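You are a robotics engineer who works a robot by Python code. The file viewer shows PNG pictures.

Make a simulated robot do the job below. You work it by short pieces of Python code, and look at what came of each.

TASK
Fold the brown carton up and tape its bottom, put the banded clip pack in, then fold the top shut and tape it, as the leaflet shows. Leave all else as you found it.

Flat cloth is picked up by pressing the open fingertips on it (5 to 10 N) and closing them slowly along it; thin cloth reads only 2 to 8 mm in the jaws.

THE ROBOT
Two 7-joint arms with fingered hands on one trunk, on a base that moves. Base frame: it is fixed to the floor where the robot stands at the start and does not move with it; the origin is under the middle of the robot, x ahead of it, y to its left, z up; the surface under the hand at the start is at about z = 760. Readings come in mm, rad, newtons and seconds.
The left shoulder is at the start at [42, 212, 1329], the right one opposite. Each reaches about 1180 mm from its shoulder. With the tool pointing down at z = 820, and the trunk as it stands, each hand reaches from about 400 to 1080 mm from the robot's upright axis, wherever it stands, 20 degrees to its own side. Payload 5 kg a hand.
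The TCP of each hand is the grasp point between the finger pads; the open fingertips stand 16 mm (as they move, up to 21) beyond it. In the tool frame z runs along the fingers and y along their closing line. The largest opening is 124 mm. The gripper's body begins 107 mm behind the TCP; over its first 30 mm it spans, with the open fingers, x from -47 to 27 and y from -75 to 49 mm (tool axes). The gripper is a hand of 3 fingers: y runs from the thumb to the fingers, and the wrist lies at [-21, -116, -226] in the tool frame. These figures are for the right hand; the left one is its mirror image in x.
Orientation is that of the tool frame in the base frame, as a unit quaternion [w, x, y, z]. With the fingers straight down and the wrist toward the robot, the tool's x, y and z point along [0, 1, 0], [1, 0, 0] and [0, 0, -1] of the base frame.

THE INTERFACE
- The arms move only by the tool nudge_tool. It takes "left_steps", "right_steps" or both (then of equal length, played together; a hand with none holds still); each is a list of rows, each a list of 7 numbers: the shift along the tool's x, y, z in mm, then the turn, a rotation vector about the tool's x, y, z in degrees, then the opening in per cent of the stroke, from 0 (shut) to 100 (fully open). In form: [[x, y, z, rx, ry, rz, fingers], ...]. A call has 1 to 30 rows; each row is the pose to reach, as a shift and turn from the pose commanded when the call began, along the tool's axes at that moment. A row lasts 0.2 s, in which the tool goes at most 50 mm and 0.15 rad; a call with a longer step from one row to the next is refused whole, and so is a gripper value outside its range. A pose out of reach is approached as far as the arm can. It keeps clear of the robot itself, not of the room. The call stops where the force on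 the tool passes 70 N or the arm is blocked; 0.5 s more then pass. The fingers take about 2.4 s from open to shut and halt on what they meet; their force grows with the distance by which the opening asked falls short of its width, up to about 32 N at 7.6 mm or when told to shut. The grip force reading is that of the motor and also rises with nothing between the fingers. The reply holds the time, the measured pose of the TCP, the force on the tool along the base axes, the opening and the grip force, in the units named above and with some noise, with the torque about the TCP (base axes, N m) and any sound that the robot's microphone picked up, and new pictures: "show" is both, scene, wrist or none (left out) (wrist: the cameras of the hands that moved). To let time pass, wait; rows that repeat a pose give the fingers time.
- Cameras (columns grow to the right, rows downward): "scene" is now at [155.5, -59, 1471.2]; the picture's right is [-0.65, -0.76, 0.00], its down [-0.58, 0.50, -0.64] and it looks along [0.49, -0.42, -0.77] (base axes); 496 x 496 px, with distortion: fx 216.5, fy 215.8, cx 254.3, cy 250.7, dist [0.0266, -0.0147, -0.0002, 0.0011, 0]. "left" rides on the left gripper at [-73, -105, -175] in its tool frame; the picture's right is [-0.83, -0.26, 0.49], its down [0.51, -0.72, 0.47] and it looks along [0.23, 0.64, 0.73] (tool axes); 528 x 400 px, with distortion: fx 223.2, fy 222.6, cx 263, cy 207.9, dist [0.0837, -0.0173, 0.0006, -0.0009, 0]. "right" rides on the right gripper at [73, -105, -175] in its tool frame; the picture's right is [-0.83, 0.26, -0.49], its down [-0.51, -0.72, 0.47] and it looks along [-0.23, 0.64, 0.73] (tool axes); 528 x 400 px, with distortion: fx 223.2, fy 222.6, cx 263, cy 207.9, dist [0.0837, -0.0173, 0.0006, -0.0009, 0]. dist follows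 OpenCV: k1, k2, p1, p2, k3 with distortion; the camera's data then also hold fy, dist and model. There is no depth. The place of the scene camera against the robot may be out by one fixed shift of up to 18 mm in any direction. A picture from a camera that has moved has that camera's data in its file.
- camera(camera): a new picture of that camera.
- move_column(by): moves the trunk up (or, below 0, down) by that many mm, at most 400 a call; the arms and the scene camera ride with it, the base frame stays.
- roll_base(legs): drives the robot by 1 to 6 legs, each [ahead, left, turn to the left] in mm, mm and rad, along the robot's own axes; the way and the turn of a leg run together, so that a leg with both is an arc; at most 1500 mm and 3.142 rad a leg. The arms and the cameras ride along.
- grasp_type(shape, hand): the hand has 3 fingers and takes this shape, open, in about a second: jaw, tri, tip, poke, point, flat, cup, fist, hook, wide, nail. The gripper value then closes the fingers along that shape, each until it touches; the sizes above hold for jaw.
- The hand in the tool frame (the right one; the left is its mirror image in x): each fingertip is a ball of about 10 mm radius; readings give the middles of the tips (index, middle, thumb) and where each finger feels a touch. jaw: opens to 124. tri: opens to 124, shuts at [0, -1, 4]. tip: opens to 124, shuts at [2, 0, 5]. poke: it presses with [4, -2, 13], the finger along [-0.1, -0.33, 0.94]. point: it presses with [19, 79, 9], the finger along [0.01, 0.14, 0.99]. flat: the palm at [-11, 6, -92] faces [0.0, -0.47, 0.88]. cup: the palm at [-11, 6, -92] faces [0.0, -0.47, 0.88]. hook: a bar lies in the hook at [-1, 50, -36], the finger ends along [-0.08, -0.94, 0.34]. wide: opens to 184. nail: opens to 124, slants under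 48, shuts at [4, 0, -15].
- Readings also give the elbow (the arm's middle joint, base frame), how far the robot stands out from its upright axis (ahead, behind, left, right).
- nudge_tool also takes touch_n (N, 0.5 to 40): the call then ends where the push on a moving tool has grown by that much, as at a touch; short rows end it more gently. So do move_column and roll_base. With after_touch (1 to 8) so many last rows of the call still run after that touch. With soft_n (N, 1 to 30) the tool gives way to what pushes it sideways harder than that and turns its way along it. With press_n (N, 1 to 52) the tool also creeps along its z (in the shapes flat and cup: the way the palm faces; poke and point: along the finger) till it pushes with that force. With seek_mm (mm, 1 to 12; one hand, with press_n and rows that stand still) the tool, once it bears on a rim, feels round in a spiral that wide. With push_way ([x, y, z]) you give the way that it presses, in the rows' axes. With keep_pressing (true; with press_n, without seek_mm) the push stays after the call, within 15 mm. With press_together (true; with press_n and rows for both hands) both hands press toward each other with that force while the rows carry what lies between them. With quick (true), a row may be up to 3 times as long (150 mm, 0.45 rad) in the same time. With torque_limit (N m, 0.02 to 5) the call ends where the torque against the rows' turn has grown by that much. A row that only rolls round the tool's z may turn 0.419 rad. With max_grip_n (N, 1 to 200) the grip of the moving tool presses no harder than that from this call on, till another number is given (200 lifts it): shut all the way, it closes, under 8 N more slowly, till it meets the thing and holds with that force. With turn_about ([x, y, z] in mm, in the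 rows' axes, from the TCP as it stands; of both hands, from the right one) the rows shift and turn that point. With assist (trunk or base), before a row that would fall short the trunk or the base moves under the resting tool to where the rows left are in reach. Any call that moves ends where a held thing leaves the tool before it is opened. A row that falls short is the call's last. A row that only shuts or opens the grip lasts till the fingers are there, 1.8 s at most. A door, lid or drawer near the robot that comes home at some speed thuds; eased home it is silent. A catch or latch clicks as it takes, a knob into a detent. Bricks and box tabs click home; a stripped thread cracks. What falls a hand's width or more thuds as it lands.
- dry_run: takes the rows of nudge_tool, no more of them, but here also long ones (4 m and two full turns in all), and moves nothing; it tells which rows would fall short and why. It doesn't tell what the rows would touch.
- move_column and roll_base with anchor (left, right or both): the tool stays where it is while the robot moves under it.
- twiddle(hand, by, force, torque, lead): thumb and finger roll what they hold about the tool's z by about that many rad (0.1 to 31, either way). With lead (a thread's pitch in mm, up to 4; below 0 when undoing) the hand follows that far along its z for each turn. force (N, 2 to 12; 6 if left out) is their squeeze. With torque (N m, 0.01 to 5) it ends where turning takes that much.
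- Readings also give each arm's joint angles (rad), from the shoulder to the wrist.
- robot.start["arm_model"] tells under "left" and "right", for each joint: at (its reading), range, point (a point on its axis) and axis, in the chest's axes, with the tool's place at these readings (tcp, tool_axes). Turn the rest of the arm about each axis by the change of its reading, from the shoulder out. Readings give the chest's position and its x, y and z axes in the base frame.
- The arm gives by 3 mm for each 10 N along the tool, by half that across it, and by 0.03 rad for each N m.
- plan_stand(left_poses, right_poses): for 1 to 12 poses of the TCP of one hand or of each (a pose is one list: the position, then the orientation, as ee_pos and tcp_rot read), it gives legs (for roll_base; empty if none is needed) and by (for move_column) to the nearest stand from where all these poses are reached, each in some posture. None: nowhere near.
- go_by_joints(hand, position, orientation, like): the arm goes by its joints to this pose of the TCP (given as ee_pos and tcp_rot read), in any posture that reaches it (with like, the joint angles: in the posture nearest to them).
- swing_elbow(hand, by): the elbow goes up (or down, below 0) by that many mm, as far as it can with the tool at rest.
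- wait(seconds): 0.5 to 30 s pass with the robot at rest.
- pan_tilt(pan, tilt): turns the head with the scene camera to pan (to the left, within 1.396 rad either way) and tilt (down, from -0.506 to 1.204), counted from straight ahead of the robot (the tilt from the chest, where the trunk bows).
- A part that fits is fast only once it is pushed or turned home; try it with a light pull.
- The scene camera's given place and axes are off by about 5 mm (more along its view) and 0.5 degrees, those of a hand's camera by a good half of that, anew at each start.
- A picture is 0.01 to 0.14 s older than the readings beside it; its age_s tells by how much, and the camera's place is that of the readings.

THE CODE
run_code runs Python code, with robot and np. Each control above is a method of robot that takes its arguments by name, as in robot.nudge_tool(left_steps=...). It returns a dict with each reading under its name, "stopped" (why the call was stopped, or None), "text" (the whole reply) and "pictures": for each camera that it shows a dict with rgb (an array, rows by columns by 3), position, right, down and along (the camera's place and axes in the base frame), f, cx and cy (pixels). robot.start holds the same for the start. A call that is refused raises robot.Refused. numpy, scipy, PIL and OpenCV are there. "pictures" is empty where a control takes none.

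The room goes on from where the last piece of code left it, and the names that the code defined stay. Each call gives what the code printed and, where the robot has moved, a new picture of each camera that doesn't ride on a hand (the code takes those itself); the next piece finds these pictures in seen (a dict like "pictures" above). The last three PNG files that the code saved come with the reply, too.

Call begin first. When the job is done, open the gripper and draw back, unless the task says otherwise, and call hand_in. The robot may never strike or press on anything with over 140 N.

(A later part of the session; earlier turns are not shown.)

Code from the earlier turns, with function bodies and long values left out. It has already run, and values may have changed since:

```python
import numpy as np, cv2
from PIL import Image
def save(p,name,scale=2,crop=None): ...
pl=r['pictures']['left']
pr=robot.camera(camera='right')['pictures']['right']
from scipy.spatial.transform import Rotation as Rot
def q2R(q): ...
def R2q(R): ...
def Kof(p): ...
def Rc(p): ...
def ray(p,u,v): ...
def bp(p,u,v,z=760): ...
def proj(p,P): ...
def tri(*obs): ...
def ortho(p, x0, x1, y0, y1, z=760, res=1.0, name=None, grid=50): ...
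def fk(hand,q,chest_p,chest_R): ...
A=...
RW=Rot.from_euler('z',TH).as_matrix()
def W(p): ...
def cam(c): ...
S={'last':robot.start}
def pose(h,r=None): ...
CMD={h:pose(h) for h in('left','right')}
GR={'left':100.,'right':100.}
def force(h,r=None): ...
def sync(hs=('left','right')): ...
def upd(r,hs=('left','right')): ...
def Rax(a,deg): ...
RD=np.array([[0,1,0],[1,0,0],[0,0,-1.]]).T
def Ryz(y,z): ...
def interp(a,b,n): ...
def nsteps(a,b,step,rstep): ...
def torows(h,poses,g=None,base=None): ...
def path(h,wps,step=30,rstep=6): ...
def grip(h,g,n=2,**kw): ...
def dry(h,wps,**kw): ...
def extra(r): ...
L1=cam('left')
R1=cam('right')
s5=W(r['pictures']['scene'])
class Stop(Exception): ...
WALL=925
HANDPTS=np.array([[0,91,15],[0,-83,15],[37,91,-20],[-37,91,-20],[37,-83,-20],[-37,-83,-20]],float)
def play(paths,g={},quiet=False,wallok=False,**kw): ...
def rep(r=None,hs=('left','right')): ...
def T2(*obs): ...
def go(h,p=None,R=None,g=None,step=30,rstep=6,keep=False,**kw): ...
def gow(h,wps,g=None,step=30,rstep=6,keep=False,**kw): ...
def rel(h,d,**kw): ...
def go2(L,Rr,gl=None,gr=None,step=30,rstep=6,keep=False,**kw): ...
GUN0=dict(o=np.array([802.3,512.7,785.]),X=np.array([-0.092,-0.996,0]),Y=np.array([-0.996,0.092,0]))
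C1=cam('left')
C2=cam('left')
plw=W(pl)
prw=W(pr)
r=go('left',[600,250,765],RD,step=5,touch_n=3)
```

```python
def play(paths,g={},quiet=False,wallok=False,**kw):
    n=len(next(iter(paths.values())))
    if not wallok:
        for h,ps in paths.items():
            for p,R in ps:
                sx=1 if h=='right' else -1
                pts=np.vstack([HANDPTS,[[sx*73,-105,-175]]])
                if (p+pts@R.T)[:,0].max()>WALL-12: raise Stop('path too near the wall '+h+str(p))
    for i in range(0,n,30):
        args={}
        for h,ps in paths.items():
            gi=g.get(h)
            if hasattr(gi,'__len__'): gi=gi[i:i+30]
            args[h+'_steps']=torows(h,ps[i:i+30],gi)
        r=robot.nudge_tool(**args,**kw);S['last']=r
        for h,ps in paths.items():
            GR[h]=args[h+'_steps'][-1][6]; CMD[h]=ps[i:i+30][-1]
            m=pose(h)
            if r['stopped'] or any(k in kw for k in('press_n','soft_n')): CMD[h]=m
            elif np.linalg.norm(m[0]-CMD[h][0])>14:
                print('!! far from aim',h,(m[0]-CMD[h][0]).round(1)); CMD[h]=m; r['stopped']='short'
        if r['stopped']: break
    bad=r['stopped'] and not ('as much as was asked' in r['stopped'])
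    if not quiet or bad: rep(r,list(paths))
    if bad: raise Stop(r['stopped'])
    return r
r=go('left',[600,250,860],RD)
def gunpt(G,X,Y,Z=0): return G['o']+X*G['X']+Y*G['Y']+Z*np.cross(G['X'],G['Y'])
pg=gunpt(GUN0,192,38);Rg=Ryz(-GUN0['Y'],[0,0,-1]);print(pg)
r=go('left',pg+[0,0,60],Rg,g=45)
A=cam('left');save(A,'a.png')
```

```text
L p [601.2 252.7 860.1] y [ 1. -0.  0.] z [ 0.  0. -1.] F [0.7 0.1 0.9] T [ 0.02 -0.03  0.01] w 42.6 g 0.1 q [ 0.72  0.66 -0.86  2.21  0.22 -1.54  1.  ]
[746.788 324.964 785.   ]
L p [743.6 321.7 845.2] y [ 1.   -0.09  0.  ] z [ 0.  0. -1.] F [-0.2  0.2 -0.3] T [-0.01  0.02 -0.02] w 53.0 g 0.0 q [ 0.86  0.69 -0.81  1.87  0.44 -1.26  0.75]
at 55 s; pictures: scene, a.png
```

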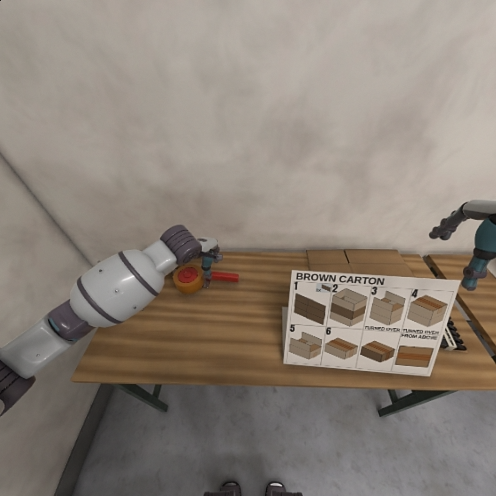

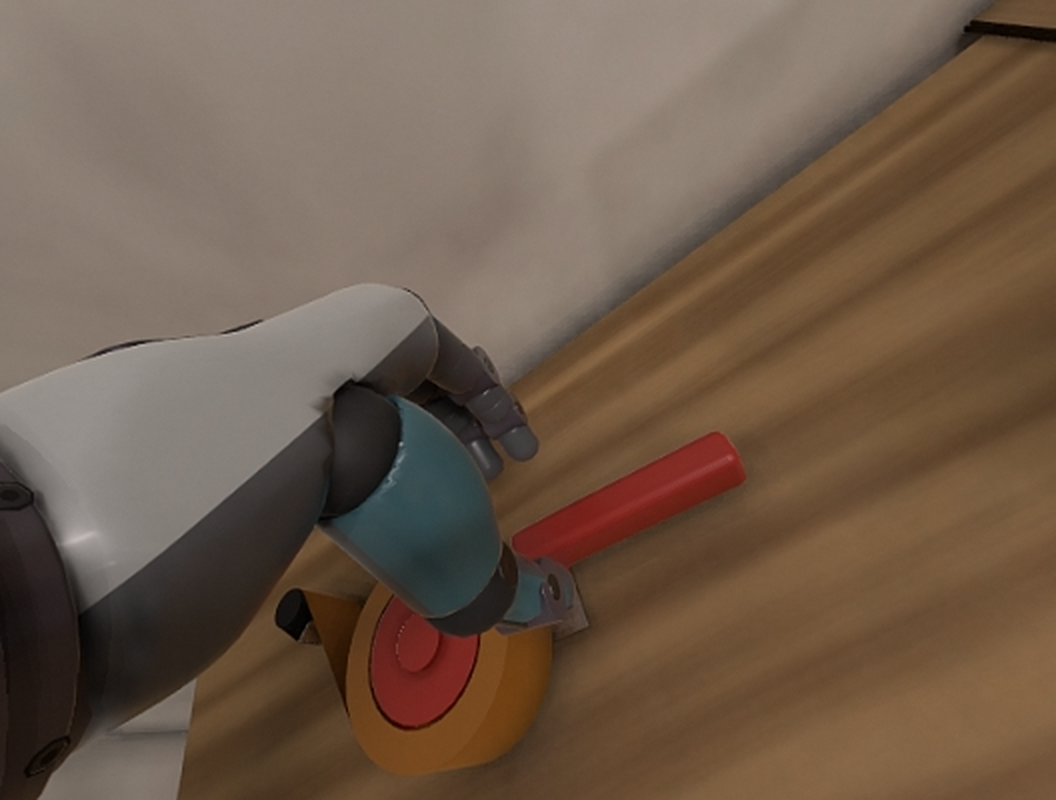

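```python
r=robot.wait(seconds=0.5);S['last']=r;rep(r,['left'])
def fine(h,p,R=None,tol=1.0,n=3,**kw):
    p=np.array(p,float)
    for i in range(n):
        sync([h])
        if R is None: R=CMD[h][1]
        if np.linalg.norm(CMD[h][0]-p)<tol and Rot.from_matrix(CMD[h][1].T@R).magnitude()<0.008: break
        play({h:path(h,[(p,R)])+[(p,R)]},quiet=True,**kw)
    rep(None,[h])
fine('left',pg+[0,0,60],Rg)
r=go('left',pg+[0,0,-1],Rg,step=8,touch_n=4)
if not r['stopped']:
    r=grip('left',0);print(r['left_fingertips'],extra(r))
    Pg0=pose('left')
    A0=cam('left')
    r=rel('left',[0,0,25],step=5)
    r=robot.wait(seconds=1);S['last']=r;rep(r,['left']);print(r['left_fingertips'])
    A=cam('left');save(np.hstack([A0['rgb'][150:,100:450],A['rgb'][150:,100:450]]),'a.png')
```

```text
L p [743.7 321.6 844.8] y [ 1.   -0.09  0.  ] z [ 0.  0. -1.] F [-0.   0.6 -0.4] T [ 0.   -0.01  0.01] w 53.0 g 0.0 q [ 0.86  0.69 -0.81  1.87  0.44 -1.26  0.75]
L p [746.2 323.9 845.8] y [ 1.   -0.09 -0.  ] z [-0. -0. -1.] F [-0.1 -0.6  0.5] T [-0.    0.01 -0.03] w 53.0 g 0.0 q [ 0.87  0.68 -0.8   1.86  0.46 -1.26  0.74]
L p [748.6 324.6 783.4] y [ 1.   -0.09  0.  ] z [ 0.  0. -1.] F [ 0.2 -0.5  0.3] T [ 0.01 -0.01 -0.02] w 53.0 g 0.1 q [ 0.81  0.65 -0.82  1.78  0.39 -1.15  0.73]
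L p [747.5 326.3 783.4] y [ 1.   -0.09  0.  ] z [ 0.  0. -1.] F [-0.7  0.6  0.3] T [-0.07 -0.03  0.05] w 16.4 g 31.9 q [ 0.81  0.66 -0.82  1.78  0.39 -1.15  0.73]
  >> left_touch: [[-8.9, 8.3, 3.9], [15.8, 9.6, 3.9], [-0.8, -14.1, 2.6]]
[[-8.8, 15.6, 4.5], [15.8, 16.3, 3.6], [-0.8, -20.8, 2.0]] ['left_touch: [[-8.9, 8.3, 3.9], [15.8, 9.6, 3.9], [-0.8, -14.1, 2.6]]', 'stops so far: 5, the hardest at 83 N']
L p [749.3 326.1 809.6] y [ 1.   -0.09  0.01] z [ 0.01  0.   -1.  ] F [ 0.2  0.4 -3.2] T [-0.27 -0.01 -0.01] w 13.6 g 31.8 q [ 0.83  0.67 -0.82  1.82  0.41 -1.19  0.74]
  >> left_touch: [[-8.8, 7.9, 4.3], [16.6, 9.2, 4.7], [-0.7, -13.9, 3.0]]
L p [749.4 326.  809.4] y [ 1.   -0.09  0.01] z [ 0.01  0.   -1.  ] F [-0.8  0.4 -3.6] T [-0.29 -0.04 -0.01] w 13.6 g 31.5 q [ 0.83  0.67 -0.82  1.82  0.41 -1.19  0.74]
  >> left_touch: [[-8.8, 8.5, 3.0], [16.0, 9.4, 5.1], [-1.1, -14.1, 2.6]]
[[-9.1, 13.5, 3.0], [14.9, 16.4, 5.6], [-0.8, -20.8, 2.0]]
at 65 s; pictures: scene, a.png
```

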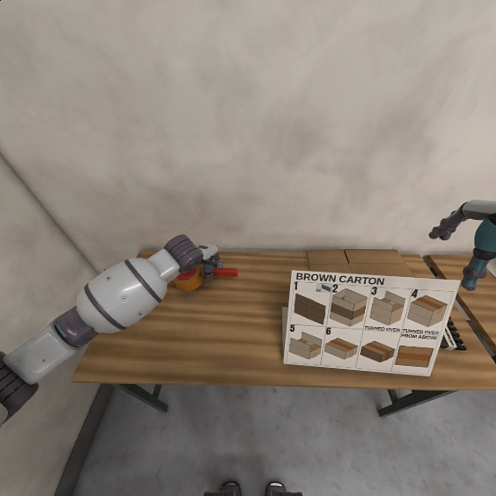

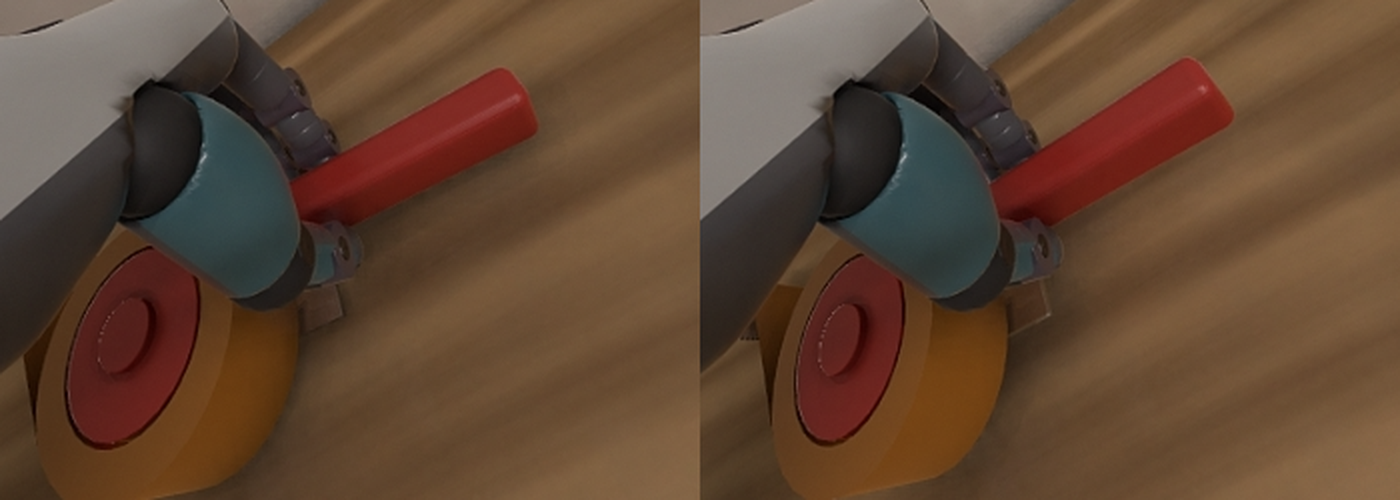

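```python
r=rel('left',[0,0,25],step=5)
r=robot.wait(seconds=1);S['last']=r;rep(r,['left']);print(r['left_fingertips'])
A0=cam('left')
r=robot.wait(seconds=4);S['last']=r;rep(r,['left']);print(r['left_fingertips'])
A1=cam('left');save(np.hstack([A0['rgb'][150:,100:450],A1['rgb'][150:,100:450]]),'a.png')
```

```text
L p [747.4 326.4 833.4] y [ 1.   -0.09  0.01] z [ 0.01  0.   -1.  ] F [-0.2 -0.7 -4.2] T [-0.36 -0.05 -0.05] w 13.9 g 32.4 q [ 0.85  0.68 -0.8   1.85  0.43 -1.23  0.74]
  >> left_touch: [[-9.2, 7.6, 3.6], [14.2, 9.0, 5.2], [-0.4, -14.2, 4.1]]
L p [747.5 326.3 833.1] y [ 1.   -0.09  0.  ] z [ 0.  0. -1.] F [ 0.7 -0.2 -4.4] T [-0.32 -0.08 -0.01] w 14.0 g 31.9 q [ 0.85  0.68 -0.8   1.85  0.43 -1.23  0.74]
  >> left_touch: [[-9.0, 8.3, 3.8], [14.4, 9.0, 4.9], [-0.9, -14.1, 4.7]]
[[-9.1, 13.5, 3.0], [14.9, 16.4, 5.6], [-0.8, -20.8, 2.0]]
L p [747.5 326.3 833.1] y [ 1.   -0.09  0.01] z [ 0.01  0.   -1.  ] F [-0.4 -0.1 -3.9] T [-0.31 -0.05 -0.01] w 14.1 g 31.7 q [ 0.85  0.68 -0.8   1.85  0.43 -1.23  0.74]
  >> left_touch: [[-8.9, 8.1, 4.0], [15.0, 8.2, 3.9], [-1.8, -13.7, 4.3]]
[[-9.1, 13.5, 3.0], [14.7, 14.9, 4.2], [-1.8, -21.3, 4.7]]
at 72 s; pictures: scene, a.png
```

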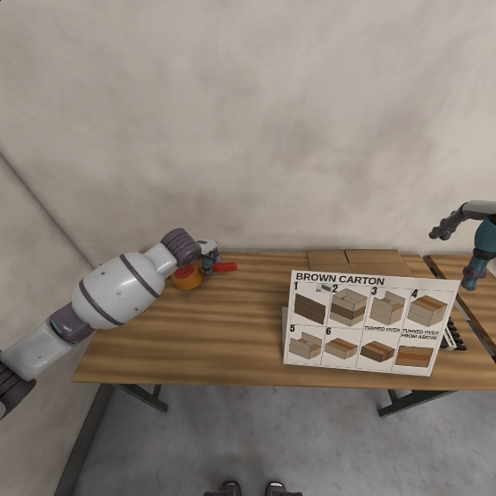

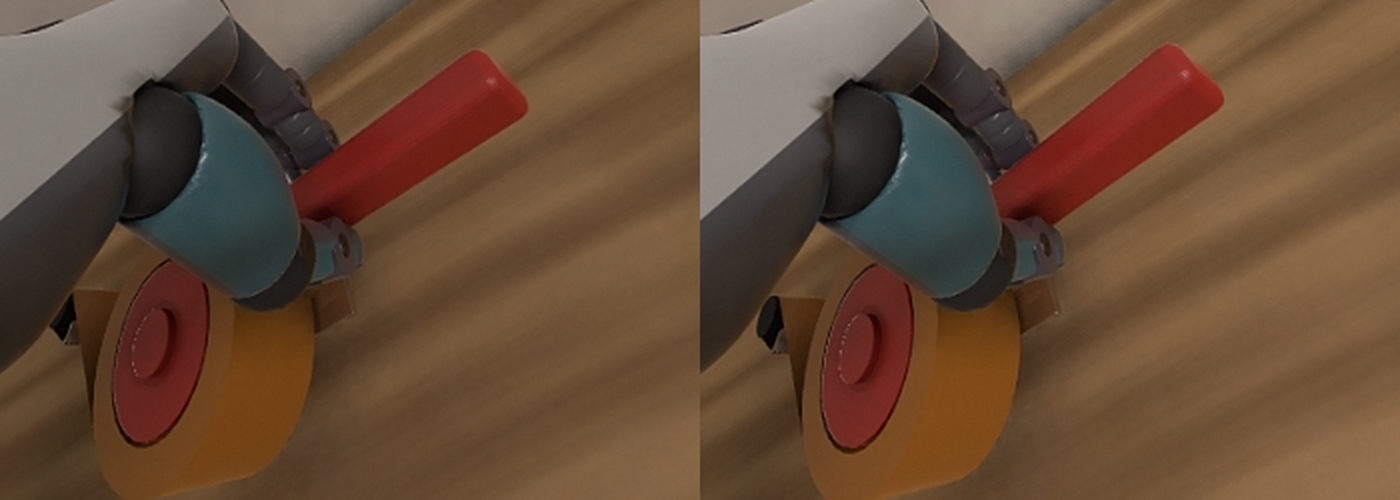

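```python
r=go('left',Pg0[0]+[0,0,12],Pg0[1],step=5,touch_n=12)
r=go('left',Pg0[0]+[0,0,1],Pg0[1],step=3,touch_n=8)
A0=cam('left')
r=grip('left',45)
r=go('left',Pg0[0]+[0,0,90],Pg0[1],step=15)
A1=cam('left');save(np.hstack([A0['rgb'][150:,100:450],A1['rgb'][150:,100:450]]),'a.png')
r=go('left',[740,480,930],RD,g=100)
A=cam('left');ortho(A,640,860,200,560,811,0.35,'b.png',50)
```

```text
L p [746.9 324.8 795.3] y [ 1.  -0.1 -0. ] z [-0.    0.01 -1.  ] F [-1.2 -0.5 -2.6] T [ 0.17 -0.19  0.05] w 13.2 g 31.9 q [ 0.82  0.66 -0.82  1.8   0.4  -1.18  0.73]
  >> left_touch: [[-9.6, 8.6, 4.5], [14.4, 7.4, 2.8], [-1.5, -15.1, 4.2]]
L p [748.1 325.9 785.2] y [ 1.  -0.1 -0. ] z [-0. -0. -1.] F [ 0.2  0.  -1.2] T [ 0.17 -0.03 -0.04] w 12.4 g 32.0 q [ 0.82  0.66 -0.83  1.78  0.4  -1.15  0.73]
  >> left_touch: [[-5.0, 8.9, 5.6], [15.6, 7.0, 3.9], [1.0, -14.4, 4.0]]
L p [748.2 326.  784.8] y [ 1.   -0.1   0.01] z [ 0.01 -0.   -1.  ] F [ 0.9 -0.3 -0.5] T [-0.02  0.03 -0.01] w 54.5 g 0.0 q [ 0.81  0.66 -0.83  1.78  0.39 -1.14  0.74]
L p [744.8 327.2 871.6] y [ 1.   -0.09  0.  ] z [ 0.  0. -1.] F [-0.1 -0.5  0. ] T [-0.04 -0.01 -0.03] w 54.5 g 0.1 q [ 0.88  0.7  -0.78  1.9   0.48 -1.3   0.74]
L p [743.6 479.6 930.9] y [ 1.   -0.01 -0.  ] z [-0.  0. -1.] F [0.2 1.  0.1] T [-0.01  0.01  0.01] w 117.3 g 0.1 q [ 0.86  0.93 -0.64  1.92  0.68 -1.25  0.67]
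at 81 s; pictures: scene, a.png, b.png
```

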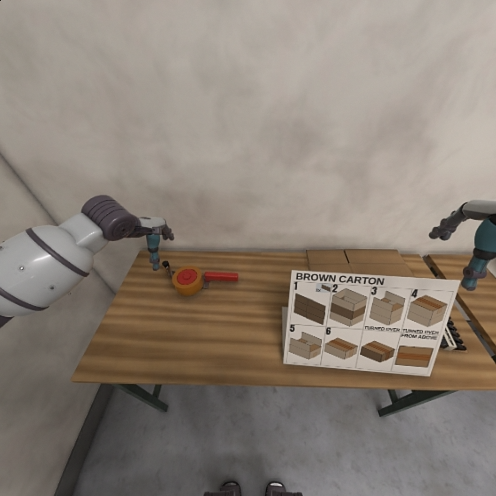

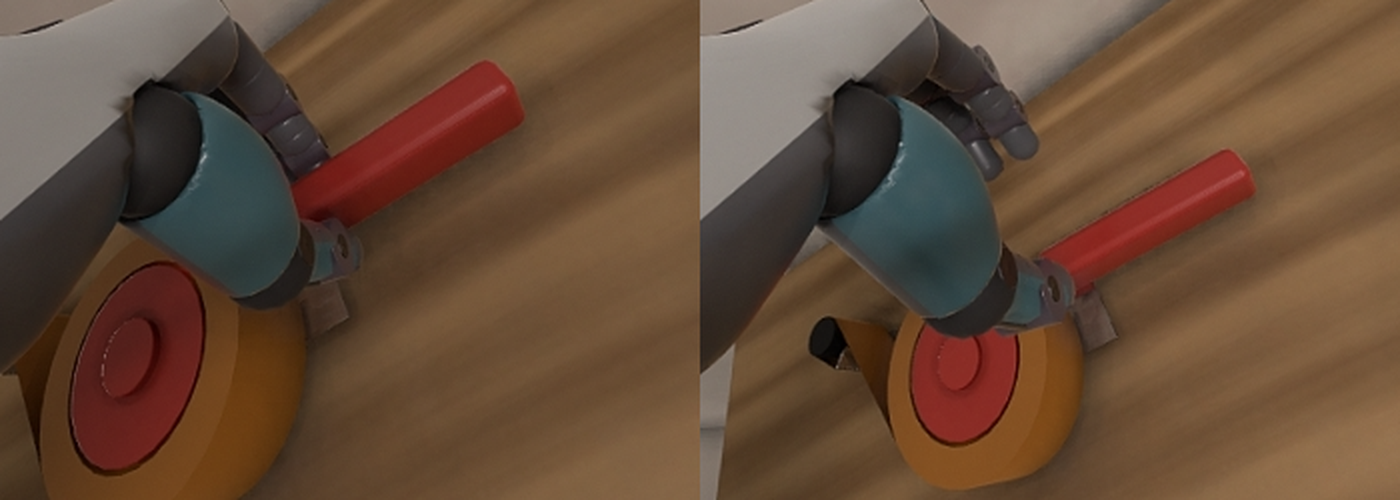

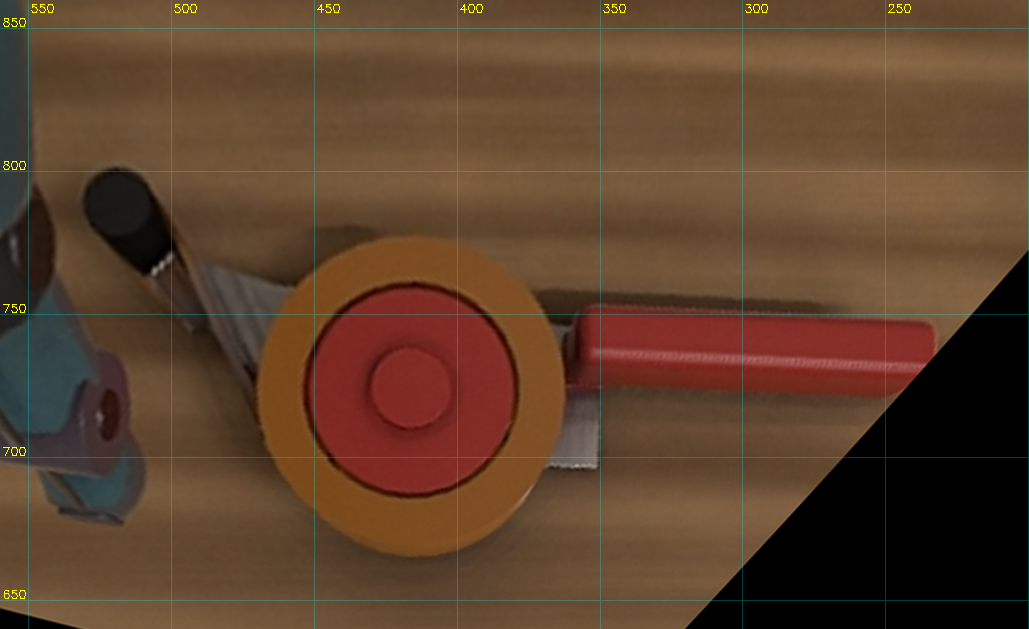

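```python
def gunfrom(roller,hub):
    d=np.array(hub,float)-np.array(roller,float)
    # gun Z points down: X is the hub direction turned by +30.8 deg about world z
    a=np.arctan2(d[1],d[0])+np.arctan2(61.7,103.6)
    X=np.array([np.cos(a),np.sin(a),0]);Y=np.cross([0,0,-1.],X)
    o=np.r_[hub,785.]-103.6*X-61.7*Y
    return dict(o=o,X=X,Y=Y)
GUN=gunfrom((789.5,518),(723.5,416.5));print(GUN)
pg=gunpt(GUN,103.6,61.7);Rg=Ryz(-GUN['Y'],[0,0,-1])
r=grip('left',100)
pg=pg-Rg[:,0]*2
fine('left',pg+[0,0,60],Rg)
r=go('left',pg+[0,0,5],Rg,step=8,touch_n=4)
if not r['stopped']:
    fine('left',pg+[0,0,5],Rg,tol=1.5)
    r=grip('left',0);print(r['left_fingertips'])
    Pg0=pose('left')
    A0=cam('left')
    r=rel('left',[0,0,40],step=5)
    r=robot.wait(seconds=2);S['last']=r;rep(r,['left']);print(r['left_fingertips'])
    A=cam('left');save(np.hstack([A0['rgb'][100:,150:500],A['rgb'][100:,150:500]]),'a.png')
```

```text
{'o': array([789.233, 517.589, 785.   ]), 'X': array([-0.039, -0.999,  0.   ]), 'Y': array([-0.999,  0.039,  0.   ])}
L p [743.8 479.4 930.8] y [ 1.   -0.01 -0.  ] z [-0.    0.01 -1.  ] F [-0.3  0.8 -1. ] T [-0.01 -0.03  0.02] w 117.3 g 0.1 q [ 0.86  0.93 -0.64  1.92  0.68 -1.25  0.67]
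L p [723.5 413.8 844.4] y [ 1.   -0.04  0.  ] z [ 0.  0. -1.] F [-0.4 -0.1  0.3] T [-0.    0.01 -0.03] w 117.2 g 0.1 q [ 0.77  0.84 -0.72  1.91  0.51 -1.18  0.74]
L p [724.9 414.4 790.9] y [ 1.   -0.04  0.  ] z [ 0.  0. -1.] F [-0.7  0.4  1.3] T [0.02 0.02 0.02] w 116.0 g 0.1 q [ 0.74  0.81 -0.75  1.84  0.46 -1.1   0.74]
  >> left_touch: [-, -, [-2.5, -53.8, -23.4]] | stopped in row 7 (left hand): the force on the tool changed by as much as was asked; the commanded pose now lies on the row's line, as far along as the tool got
at 89 s; pictures: scene
```

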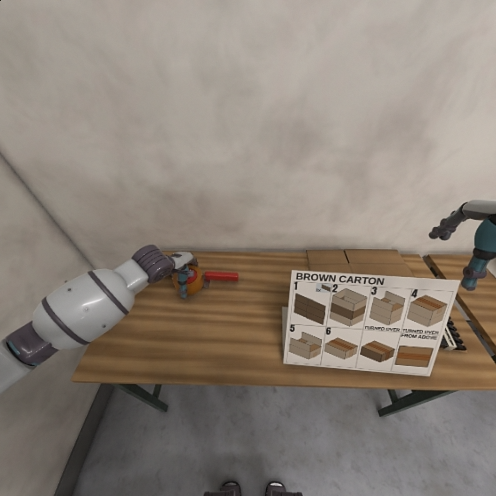

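```python
r=rel('left',[0,0,3])
r=grip('left',0);print(r['left_fingertips'])
Pg0=pose('left')
A0=cam('left')
r=rel('left',[0,0,40],step=5)
r=robot.wait(seconds=3);S['last']=r;rep(r,['left']);print(r['left_fingertips'])
A=cam('left');save(np.hstack([A0['rgb'][100:,150:500],A['rgb'][100:,150:500]]),'a.png')
```

```text
L p [724.7 413.9 794.7] y [ 1.   -0.04  0.  ] z [ 0.  0. -1.] F [-1.  -0.6 -0.2] T [ 0.02 -0.01 -0.01] w 114.7 g 0.0 q [ 0.74  0.81 -0.74  1.84  0.46 -1.1   0.74]
L p [725.2 413.9 794.4] y [ 1.   -0.04  0.  ] z [ 0.  0. -1.] F [ 1.6 -0.   0.9] T [-0.03  0.   -0.01] w 108.0 g 17.1 q [ 0.74  0.81 -0.74  1.84  0.46 -1.1   0.74]
  >> left_touch: [[-9.9, 52.5, -20.2], [13.1, 52.4, 5.7], [-2.3, -52.9, -20.5]]
[[-8.7, 66.7, 4.7], [16.2, 59.5, 5.3], [-0.3, -68.2, 3.4]]
L p [724.6 415.6 835.5] y [ 1.   -0.04  0.  ] z [ 0.   -0.01 -1.  ] F [ 0.1  0.1 -4. ] T [0.07 0.03 0.04] w 104.2 g 32.2 q [ 0.76  0.83 -0.72  1.9   0.51 -1.16  0.74]
  >> left_touch: [[-10.7, 52.9, -19.0], [12.7, 53.4, 5.5], [-1.1, -53.5, -20.1]]
L p [724.5 415.6 835. ] y [ 1.   -0.04 -0.  ] z [-0.   -0.01 -1.  ] F [-0.7 -0.4 -3.7] T [ 0.06  0.02 -0.04] w 104.7 g 32.3 q [ 0.76  0.83 -0.72  1.9   0.51 -1.16  0.74]
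  >> left_touch: [[-9.5, 52.2, -19.1], [13.0, 52.3, 5.0], [-0.8, -53.0, -19.9]]
[[-8.8, 62.0, 6.5], [15.3, 58.7, 5.4], [0.3, -60.6, 4.4]]
at 97 s; pictures: scene, a.png
```

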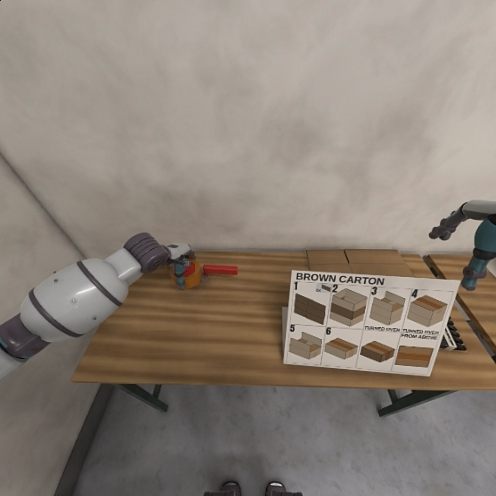

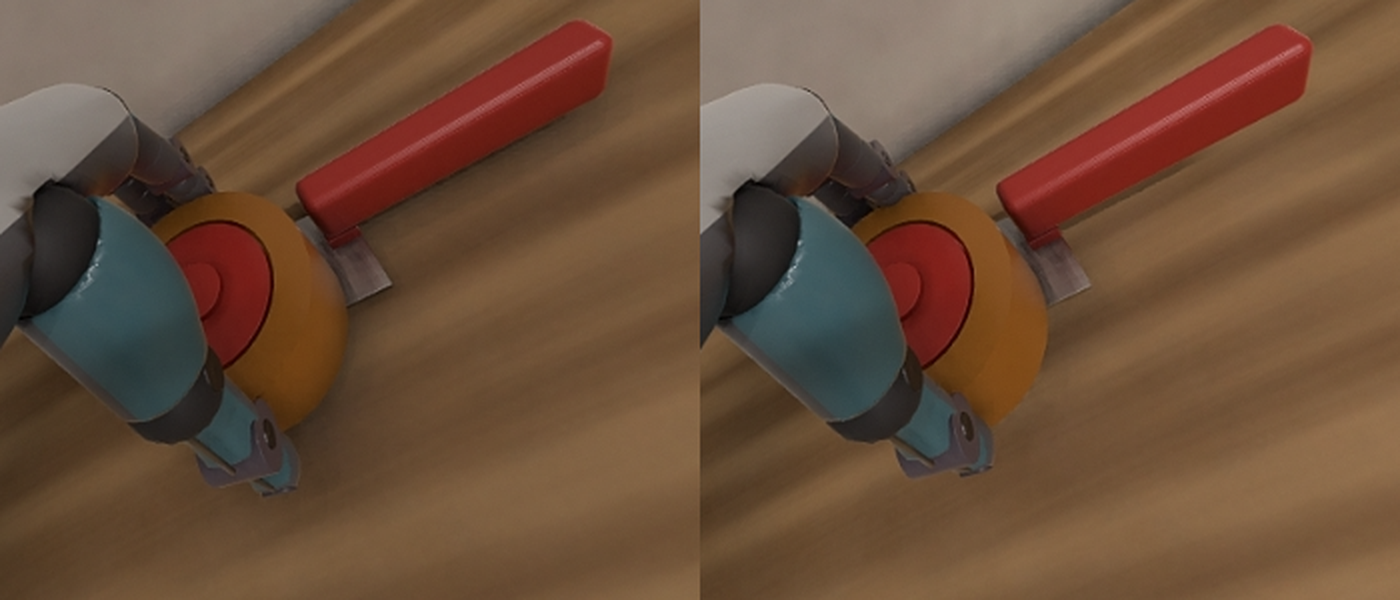

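```python
Rg=Pg0[1]
r=go('left',[520,430,835],Rg,step=20)
r=go('left',[520,430,790],Rg,step=5,touch_n=5)
A0=cam('left')
r=go('left',None,Rax('z',10)@Rg,rstep=2)
A1=cam('left')
save(np.hstack([A0['rgb'][100:,150:500],A1['rgb'][100:,150:500]]),'a.png')
r=go('left',None,Rg,rstep=2)
PARK=pose('left')
r=grip('left',100,n=4)
r=rel('left',[0,0,100],step=15)
```

```text
L p [521.  429.  835.2] y [ 1.   -0.04  0.  ] z [ 0.  0. -1.] F [ 0.1  0.3 -4.7] T [0.01 0.05 0.02] w 104.0 g 32.2 q [ 0.37  1.13 -0.65  2.34  0.32 -1.13  1.04]
  >> left_touch: [[-10.2, 53.6, -19.5], [13.4, 52.8, 5.3], [-1.1, -52.9, -20.4]]
L p [518.5 431.  794.7] y [ 1.   -0.04  0.  ] z [ 0.  0. -1.] F [ 0.2 -1.3 -2.2] T [0.03 0.08 0.  ] w 104.0 g 32.4 q [ 0.35  1.11 -0.69  2.28  0.25 -1.08  1.05]
  >> left_touch: [[-9.1, 52.9, -18.8], [13.7, 53.8, 4.8], [-1.9, -51.2, -20.6]] | stopped in row 10 (left hand): the force on the tool changed by as much as was asked; the commanded pose now lies on the row's line, as far along as the tool got
L p [519.3 429.7 794.5] y [0.99 0.14 0.  ] z [ 0.  0. -1.] F [ 0.8  0.1 -1.2] T [ 0.07  0.01 -0.04] w 104.0 g 31.6 q [ 0.33  1.04 -0.66  2.29  0.18 -1.22  1.17]
  >> left_touch: [[-10.0, 53.2, -18.9], [13.1, 53.3, 5.2], [-0.6, -51.8, -18.8]]
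L p [518.7 429.9 796.2] y [ 1.   -0.04  0.  ] z [ 0.  0. -1.] F [-0.1 -1.1 -0.4] T [0.04 0.07 0.07] w 104.0 g 31.6 q [ 0.34  1.1  -0.68  2.28  0.26 -1.08  1.04]
  >> left_touch: [[-10.0, 53.3, -19.2], [12.9, 53.3, 4.6], [-1.3, -52.2, -19.4]]
L p [518.9 430.  796.3] y [ 1.   -0.04  0.  ] z [ 0.  0. -1.] F [1.5 0.3 0.5] T [-0.   -0.03  0.02] w 119.1 g 0.0 q [ 0.34  1.1  -0.68  2.28  0.26 -1.08  1.04]
  >> left_touch: [[-10.5, 51.7, -19.8], -, -]
L p [519.8 427.2 893.1] y [ 1.   -0.04  0.  ] z [ 0.  0. -1.] F [-1.  -0.1 -0.3] T [-0.02 -0.    0.  ] w 117.9 g 0.0 q [ 0.42  1.18 -0.59  2.42  0.44 -1.22  1.03]
at 110 s; pictures: scene, a.png
```

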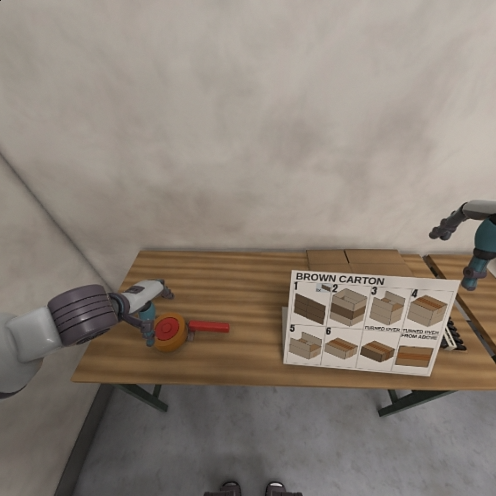

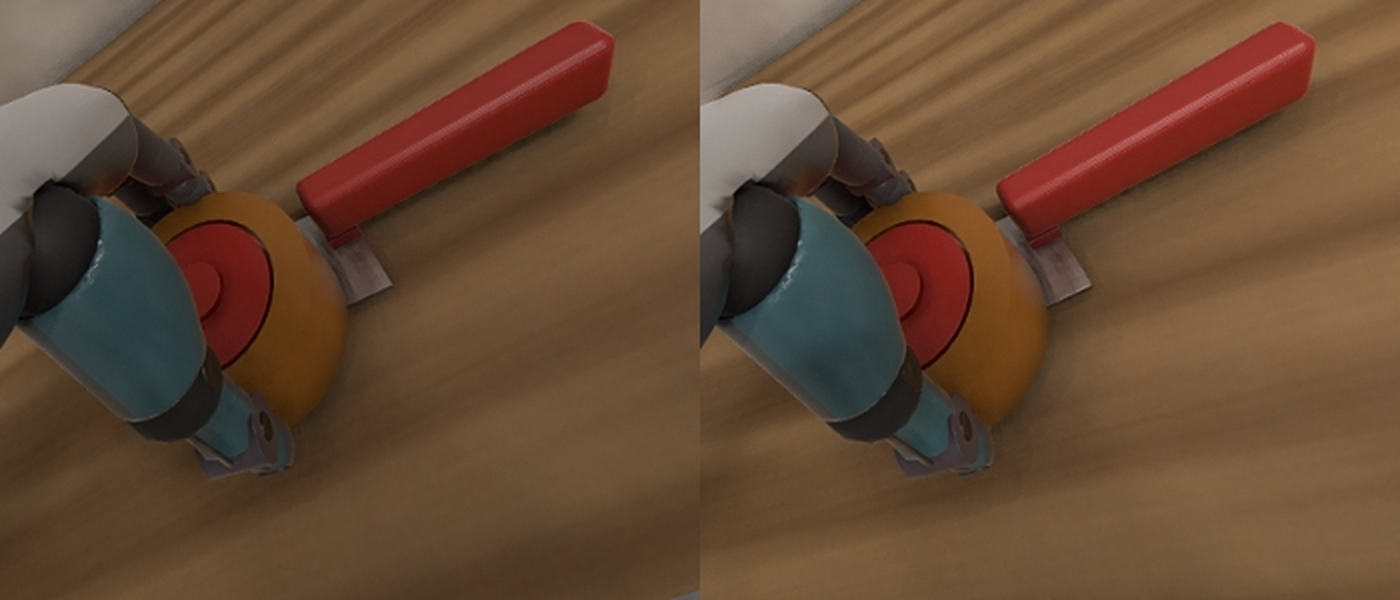

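```python
def armpts(h,r=None):
    r=r or S['last']
    P,A,t,R_=fk(h,r[h+'_joint angles'],r['chest position'],r['chest axes'])
    return P@RW,RW.T@t,RW.T@R_
LEAF=np.array([[413,-349,760],[445,72,760],[600,60,1030],[566,-360,1030]],float)
_a,_b=np.meshgrid(np.linspace(0,1,25),np.linspace(0,1,15))
LEAFP=((1-_a)*(1-_b)).ravel()[:,None]*LEAF[0]+(_a*(1-_b)).ravel()[:,None]*LEAF[1]+(_a*_b).ravel()[:,None]*LEAF[2]+((1-_a)*_b).ravel()[:,None]*LEAF[3]
def caps(h,P,t,R_):
    sx=1 if h=='right' else -1
    pts=[];rad=[]
    for a,b,ra in((P[1],P[3],65),(P[3],P[3]*.55+P[5]*.45,58),(P[3]*.55+P[5]*.45,P[3]*.2+P[5]*.8,72),(P[3]*.2+P[5]*.8,P[5],48),(P[5],t+R_@[sx*-10,-20,-120],45),(t+R_@[sx*73,-105,-175],t+R_@[sx*20,-90,-175],20)):
        for s in np.linspace(0,1,8): pts.append(a+(b-a)*s);rad.append(ra)
    return np.array(pts),np.array(rad)
def clear(h,r=None):
    pts,rad=caps(h,*armpts(h,r))
    d=np.linalg.norm(pts[:,None]-LEAFP[None],axis=2).min(1)-rad
    return dict(leaf=round(d.min()),wall=round((WALL-pts[:,0]-rad).min()),lwall=round((960-pts[:,1]-rad).min()),table=round((pts[:,2]-rad-760)[(pts[:,0]>389-rad)].min()))
Rs=Rax('z',-90)@RD
r=go('left',[760,250,900],Rs,g=20);print(clear('left'))
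r=go('left',[778,50,850],Rs);print(clear('left'))
r=go('left',[778,-40,830],Rs);print(clear('left'))
```

```text
L p [759.3 251.5 899.9] y [ 0. -1.  0.] z [-0.01 -0.   -1.  ] F [ 0.9 -0.1 -1. ] T [-0.01  0.02  0.  ] w 24.5 g 0.0 q [ 1.19  0.59 -0.94  1.48  1.52 -1.31 -0.94]
{'leaf': 227, 'wall': 94, 'lwall': 281, 'table': 216}
L p [780.7  48.8 847.9] y [ 0. -1. -0.] z [-0.  0. -1.] F [0.7 0.1 0.4] T [ 0.   -0.01 -0.01] w 24.6 g 0.1 q [ 1.23  0.25 -1.04  1.25  1.35 -1.2  -0.85]
{'leaf': 122, 'wall': 76, 'lwall': 436, 'table': 161}
L p [777.1 -37.6 829.1] y [ 0. -1.  0.] z [ 0. -0. -1.] F [-0.3 -0.4 -0.9] T [0.01 0.04 0.  ] w 24.6 g 0.1 q [ 1.24  0.1  -1.09  1.13  1.3  -1.14 -0.83]
{'leaf': 81, 'wall': 80, 'lwall': 506, 'table': 143}
at 118 s; pictures: scene
```

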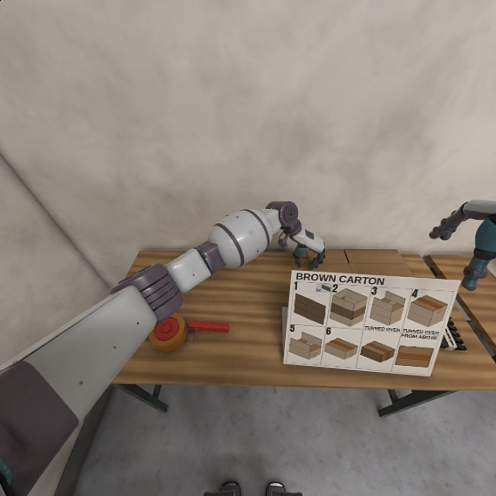

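```python
r=go('left',[783,-108,805],Rs,step=15);print(clear('left'))
r=go('left',[783,-108,772],Rs,step=5,touch_n=3)
p0=pose('left')[0]
r=go('left',p0+[-5,100,0],Rs,step=8,press_n=6)
A=cam('left');save(A,'a.png')
```

```text
L p [ 779.9 -109.3  809.4] y [ 0. -1.  0.] z [ 0.  0. -1.] F [-0.6  0.5 -0.4] T [-0.04  0.02 -0.03] w 24.6 g 0.0 q [ 1.29 -0.04 -1.17  0.92  1.34 -1.06 -0.86]
{'leaf': 38, 'wall': 74, 'lwall': 528, 'table': 124}
L p [ 782.2 -108.3  785.8] y [ 0. -1.  0.] z [-0. -0. -1.] F [-0.6  0.5  1. ] T [-0.03  0.08 -0.03] w 24.6 g 0.0 q [ 1.34 -0.04 -1.32  0.87  1.5  -0.96 -0.9 ]
  >> left_touch: [[-13.7, 22.3, 15.6], -, -] | stopped in row 6 (left hand): the force on the tool changed by as much as was asked; the commanded pose now lies on the row's line, as far along as the tool got
L p [776.8  -9.4 776.9] y [ 0. -1. -0.] z [ 0.  0. -1.] F [-0.1 -1.2  6.4] T [ 0.03  0.05 -0.01] w 25.8 g 0.0 q [ 1.29  0.16 -1.28  1.07  1.48 -0.99 -0.91]
  >> left_touch: [[-13.6, 22.4, 15.9], [9.0, 19.4, 16.1], [-5.1, -23.8, 16.2]]
at 125 s; pictures: scene, a.png
```

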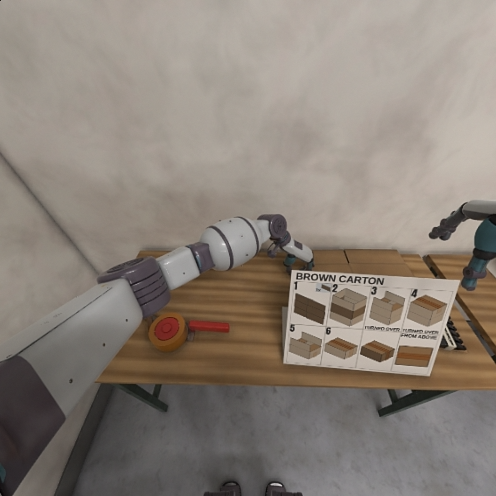

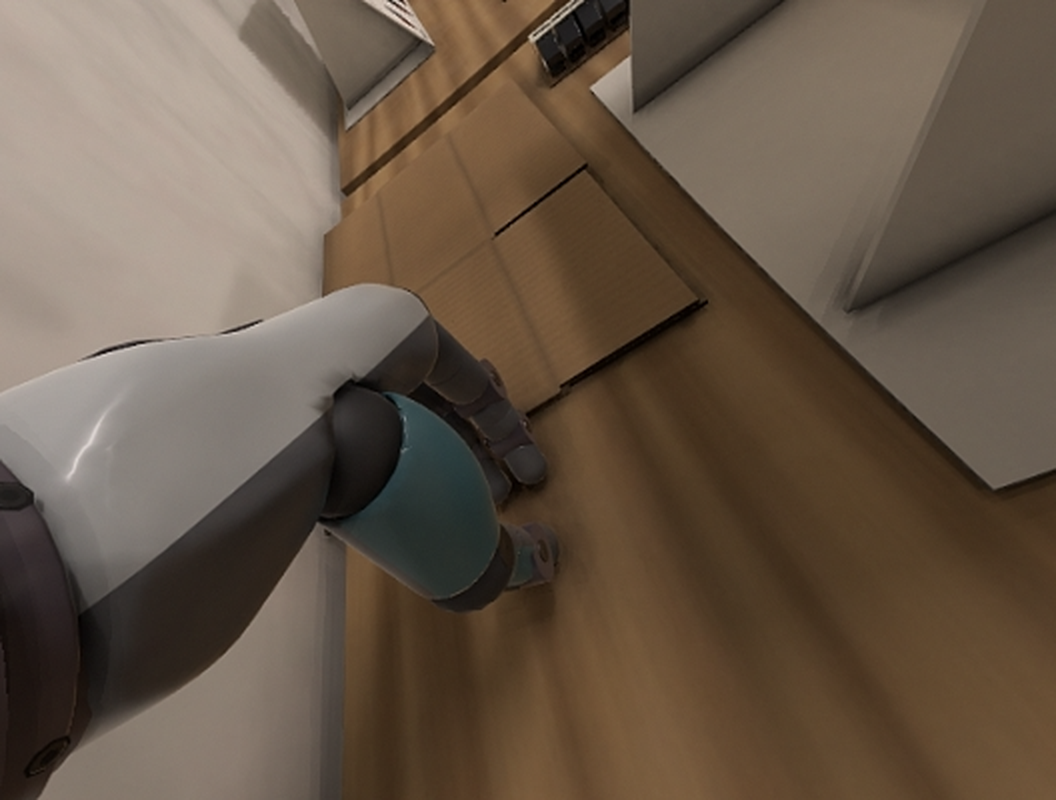

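```python
r=go('left',[778,-10,810],Rs,step=15)
r=go('left',[783,-110,805],Rs,step=15);print(clear('left'))
r=go('left',[783,-110,772],Rs,step=5,touch_n=3)
sync(['left'])
r=play({'left':[CMD['left']]*8},press_n=10)
p0=pose('left')[0]
for i in range(3):
    r=rel('left',[0,6,0],step=2)
A=cam('left');save(A,'a.png')
```

```text
L p [779.2  -9.9 805.4] y [ 0. -1.  0.] z [ 0.  0. -1.] F [ 0.1 -0.6  0. ] T [-0.    0.01  0.03] w 23.1 g 0.0 q [ 1.32  0.18 -1.27  1.12  1.48 -1.02 -0.86]
L p [ 781.4 -107.4  804.4] y [ 0. -1.  0.] z [ 0.  0. -1.] F [-0.4 -0.2  1.1] T [-0.02  0.03  0.02] w 23.1 g 0.0 q [ 1.34 -0.03 -1.28  0.91  1.45 -1.   -0.86]
{'leaf': 44, 'wall': 72, 'lwall': 528, 'table': 120}
L p [ 782.3 -110.3  785.5] y [ 0. -1.  0.] z [-0. -0. -1.] F [0.8 0.3 0.7] T [ 0.    0.   -0.01] w 23.4 g 0.0 q [ 1.38 -0.03 -1.4   0.87  1.58 -0.92 -0.89]
  >> left_touch: [[-14.4, 22.7, 17.3], -, -] | stopped in row 6 (left hand): the force on the tool changed by as much as was asked; the commanded pose now lies on the row's line, as far along as the tool got
L p [ 782.7 -110.6  785.5] y [-0.   -1.    0.01] z [-0.   -0.01 -1.  ] F [1.2 0.1 9.6] T [-0.22  0.12 -0.02] w 24.6 g 0.0 q [ 1.38 -0.04 -1.4   0.85  1.58 -0.92 -0.91]
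  >> left_touch: [[-14.4, 21.6, 16.2], [8.6, 19.2, 16.0], -]
L p [ 782. -106.  787.] y [-0.01 -1.    0.01] z [-0.   -0.01 -1.  ] F [-0.2 -1.7  9.1] T [-0.31  0.13  0.02] w 24.2 g 0.0 q [ 1.39 -0.02 -1.43  0.87  1.62 -0.91 -0.91]
  >> left_touch: [[-13.8, 27.4, 17.2], -, -]
L p [ 783.8 -101.9  785. ] y [ 0.   -1.    0.01] z [-0.01 -0.01 -1.  ] F [ 0.2 -3.4  9. ] T [-0.26  0.09  0.06] w 24.0 g 0.1 q [ 1.39 -0.01 -1.42  0.88  1.61 -0.91 -0.9 ]
  >> left_touch: [[-13.9, 22.7, 15.7], -, -]
L p [783.6 -93.7 783.6] y [-0.   -1.    0.01] z [-0.   -0.01 -1.  ] F [ 0.2 -2.5  7.2] T [-0.18  0.06  0.04] w 24.2 g 0.1 q [ 1.38  0.   -1.42  0.9   1.61 -0.91 -0.9 ]
  >> left_touch: [[-12.5, 18.6, 15.3], [9.9, 19.2, 15.0], -]
at 134 s; pictures: scene, a.png
```

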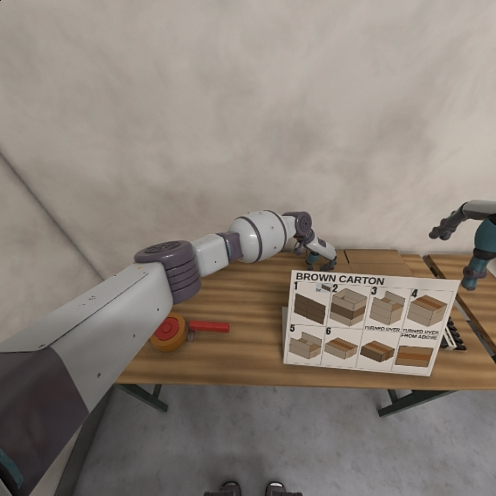

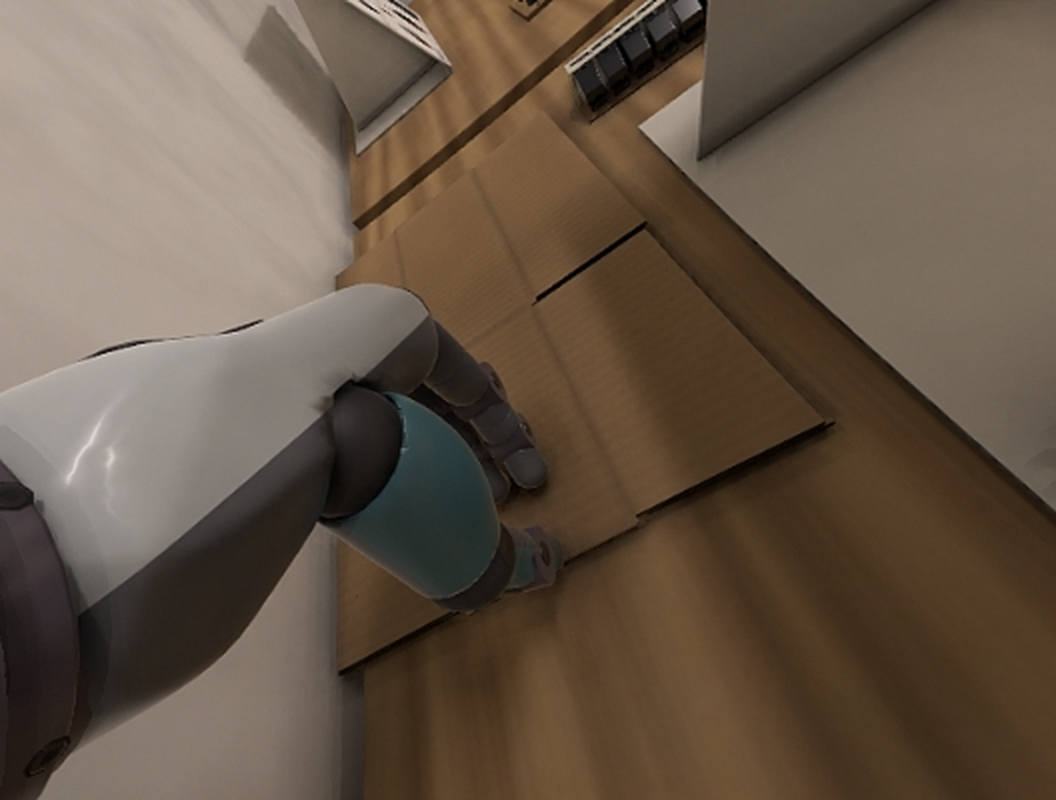

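```python
r=go('left',[780,-90,830],Rs,step=15)
r=go('left',[740,100,900],Rs)
r=go('left',[640,280,1050],Rs)
r=robot.pan_tilt(pan=0.35,tilt=0.7)
ims=[]
for sh in('flat','cup','hook','point','poke','wide','nail','tri','fist'):
    r=robot.grasp_type(shape=sh,hand='left');S['last']=r;GR['left']=100
    print(sh,r['left_fingertips'],r['left_width'])
    A=cam('scene');c=proj(A,[640,330,1120])[0].astype(int)
    ims.append(cv2.resize(A['rgb'][c[1]-75:c[1]+85,c[0]-70:c[0]+110],None,fx=2.5,fy=2.5,interpolation=cv2.INTER_CUBIC))
Image.fromarray(np.vstack([np.hstack(ims[i:i+3]) for i in(0,3,6)])).save('a.png')
r=robot.grasp_type(shape='flat',hand='left');S['last']=r
save(cam('left'),'b.png')
```

```text
L p [778.7 -86.8 826.5] y [-0.   -1.   -0.01] z [ 0.    0.01 -1.  ] F [-0.4 -0.2 -0.8] T [ 0.01  0.01 -0.01] w 23.1 g 0.0 q [ 1.44  0.05 -1.44  1.02  1.59 -0.93 -0.8 ]
L p [741.9 100.1 899.6] y [-0.   -1.   -0.01] z [-0.    0.01 -1.  ] F [-0.9 -0.8  0.4] T [0.02 0.01 0.02] w 23.1 g 0.2 q [ 1.47  0.48 -1.4   1.5   1.62 -1.   -0.72]
L p [ 640.9  278.7 1048.3] y [ 0.   -1.    0.01] z [ 0.   -0.01 -1.  ] F [ 0.7  0.1 -0.5] T [0.02 0.01 0.02] w 23.1 g 0.0 q [ 1.54  0.94 -1.28  1.94  1.8  -1.13 -0.69]
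flat [[-15.3, 114.2, -25.9], [16.0, 128.3, -20.7], [-55.1, 67.2, -57.8]] 118.8
cup [[-24.4, 122.4, -35.6], [13.2, 135.9, -28.4], [-66.2, 52.5, -46.0]] 58.2
hook [[-11.4, 42.7, -18.8], [15.0, 49.5, -10.4], [-62.5, 60.6, -53.4]] 40.0
point [[-19.1, 80.5, -1.0], [12.6, -10.4, -63.0], [-23.9, 40.7, -32.9]] 0.0
poke [[-3.7, 6.0, 4.7], [12.8, -3.4, -56.0], [-14.0, -1.5, -46.9]] 0.0
wide [[-7.7, 101.0, -19.5], [15.6, 92.9, -13.9], [-1.8, -100.0, -16.4]] 176.1
nail [[-1.2, 72.7, 2.7], [13.4, -2.6, -51.5], [-2.8, -74.6, 2.2]] 124.0
tri [[-12.5, 70.8, 3.9], [11.9, 63.7, 4.7], [0.0, -72.0, 2.0]] 114.7
fist [[-9.1, -7.5, -64.6], [13.8, -9.3, -63.0], [-26.8, 24.1, -24.2]] 0.0
at 154 s; pictures: scene, a.png, b.png
```

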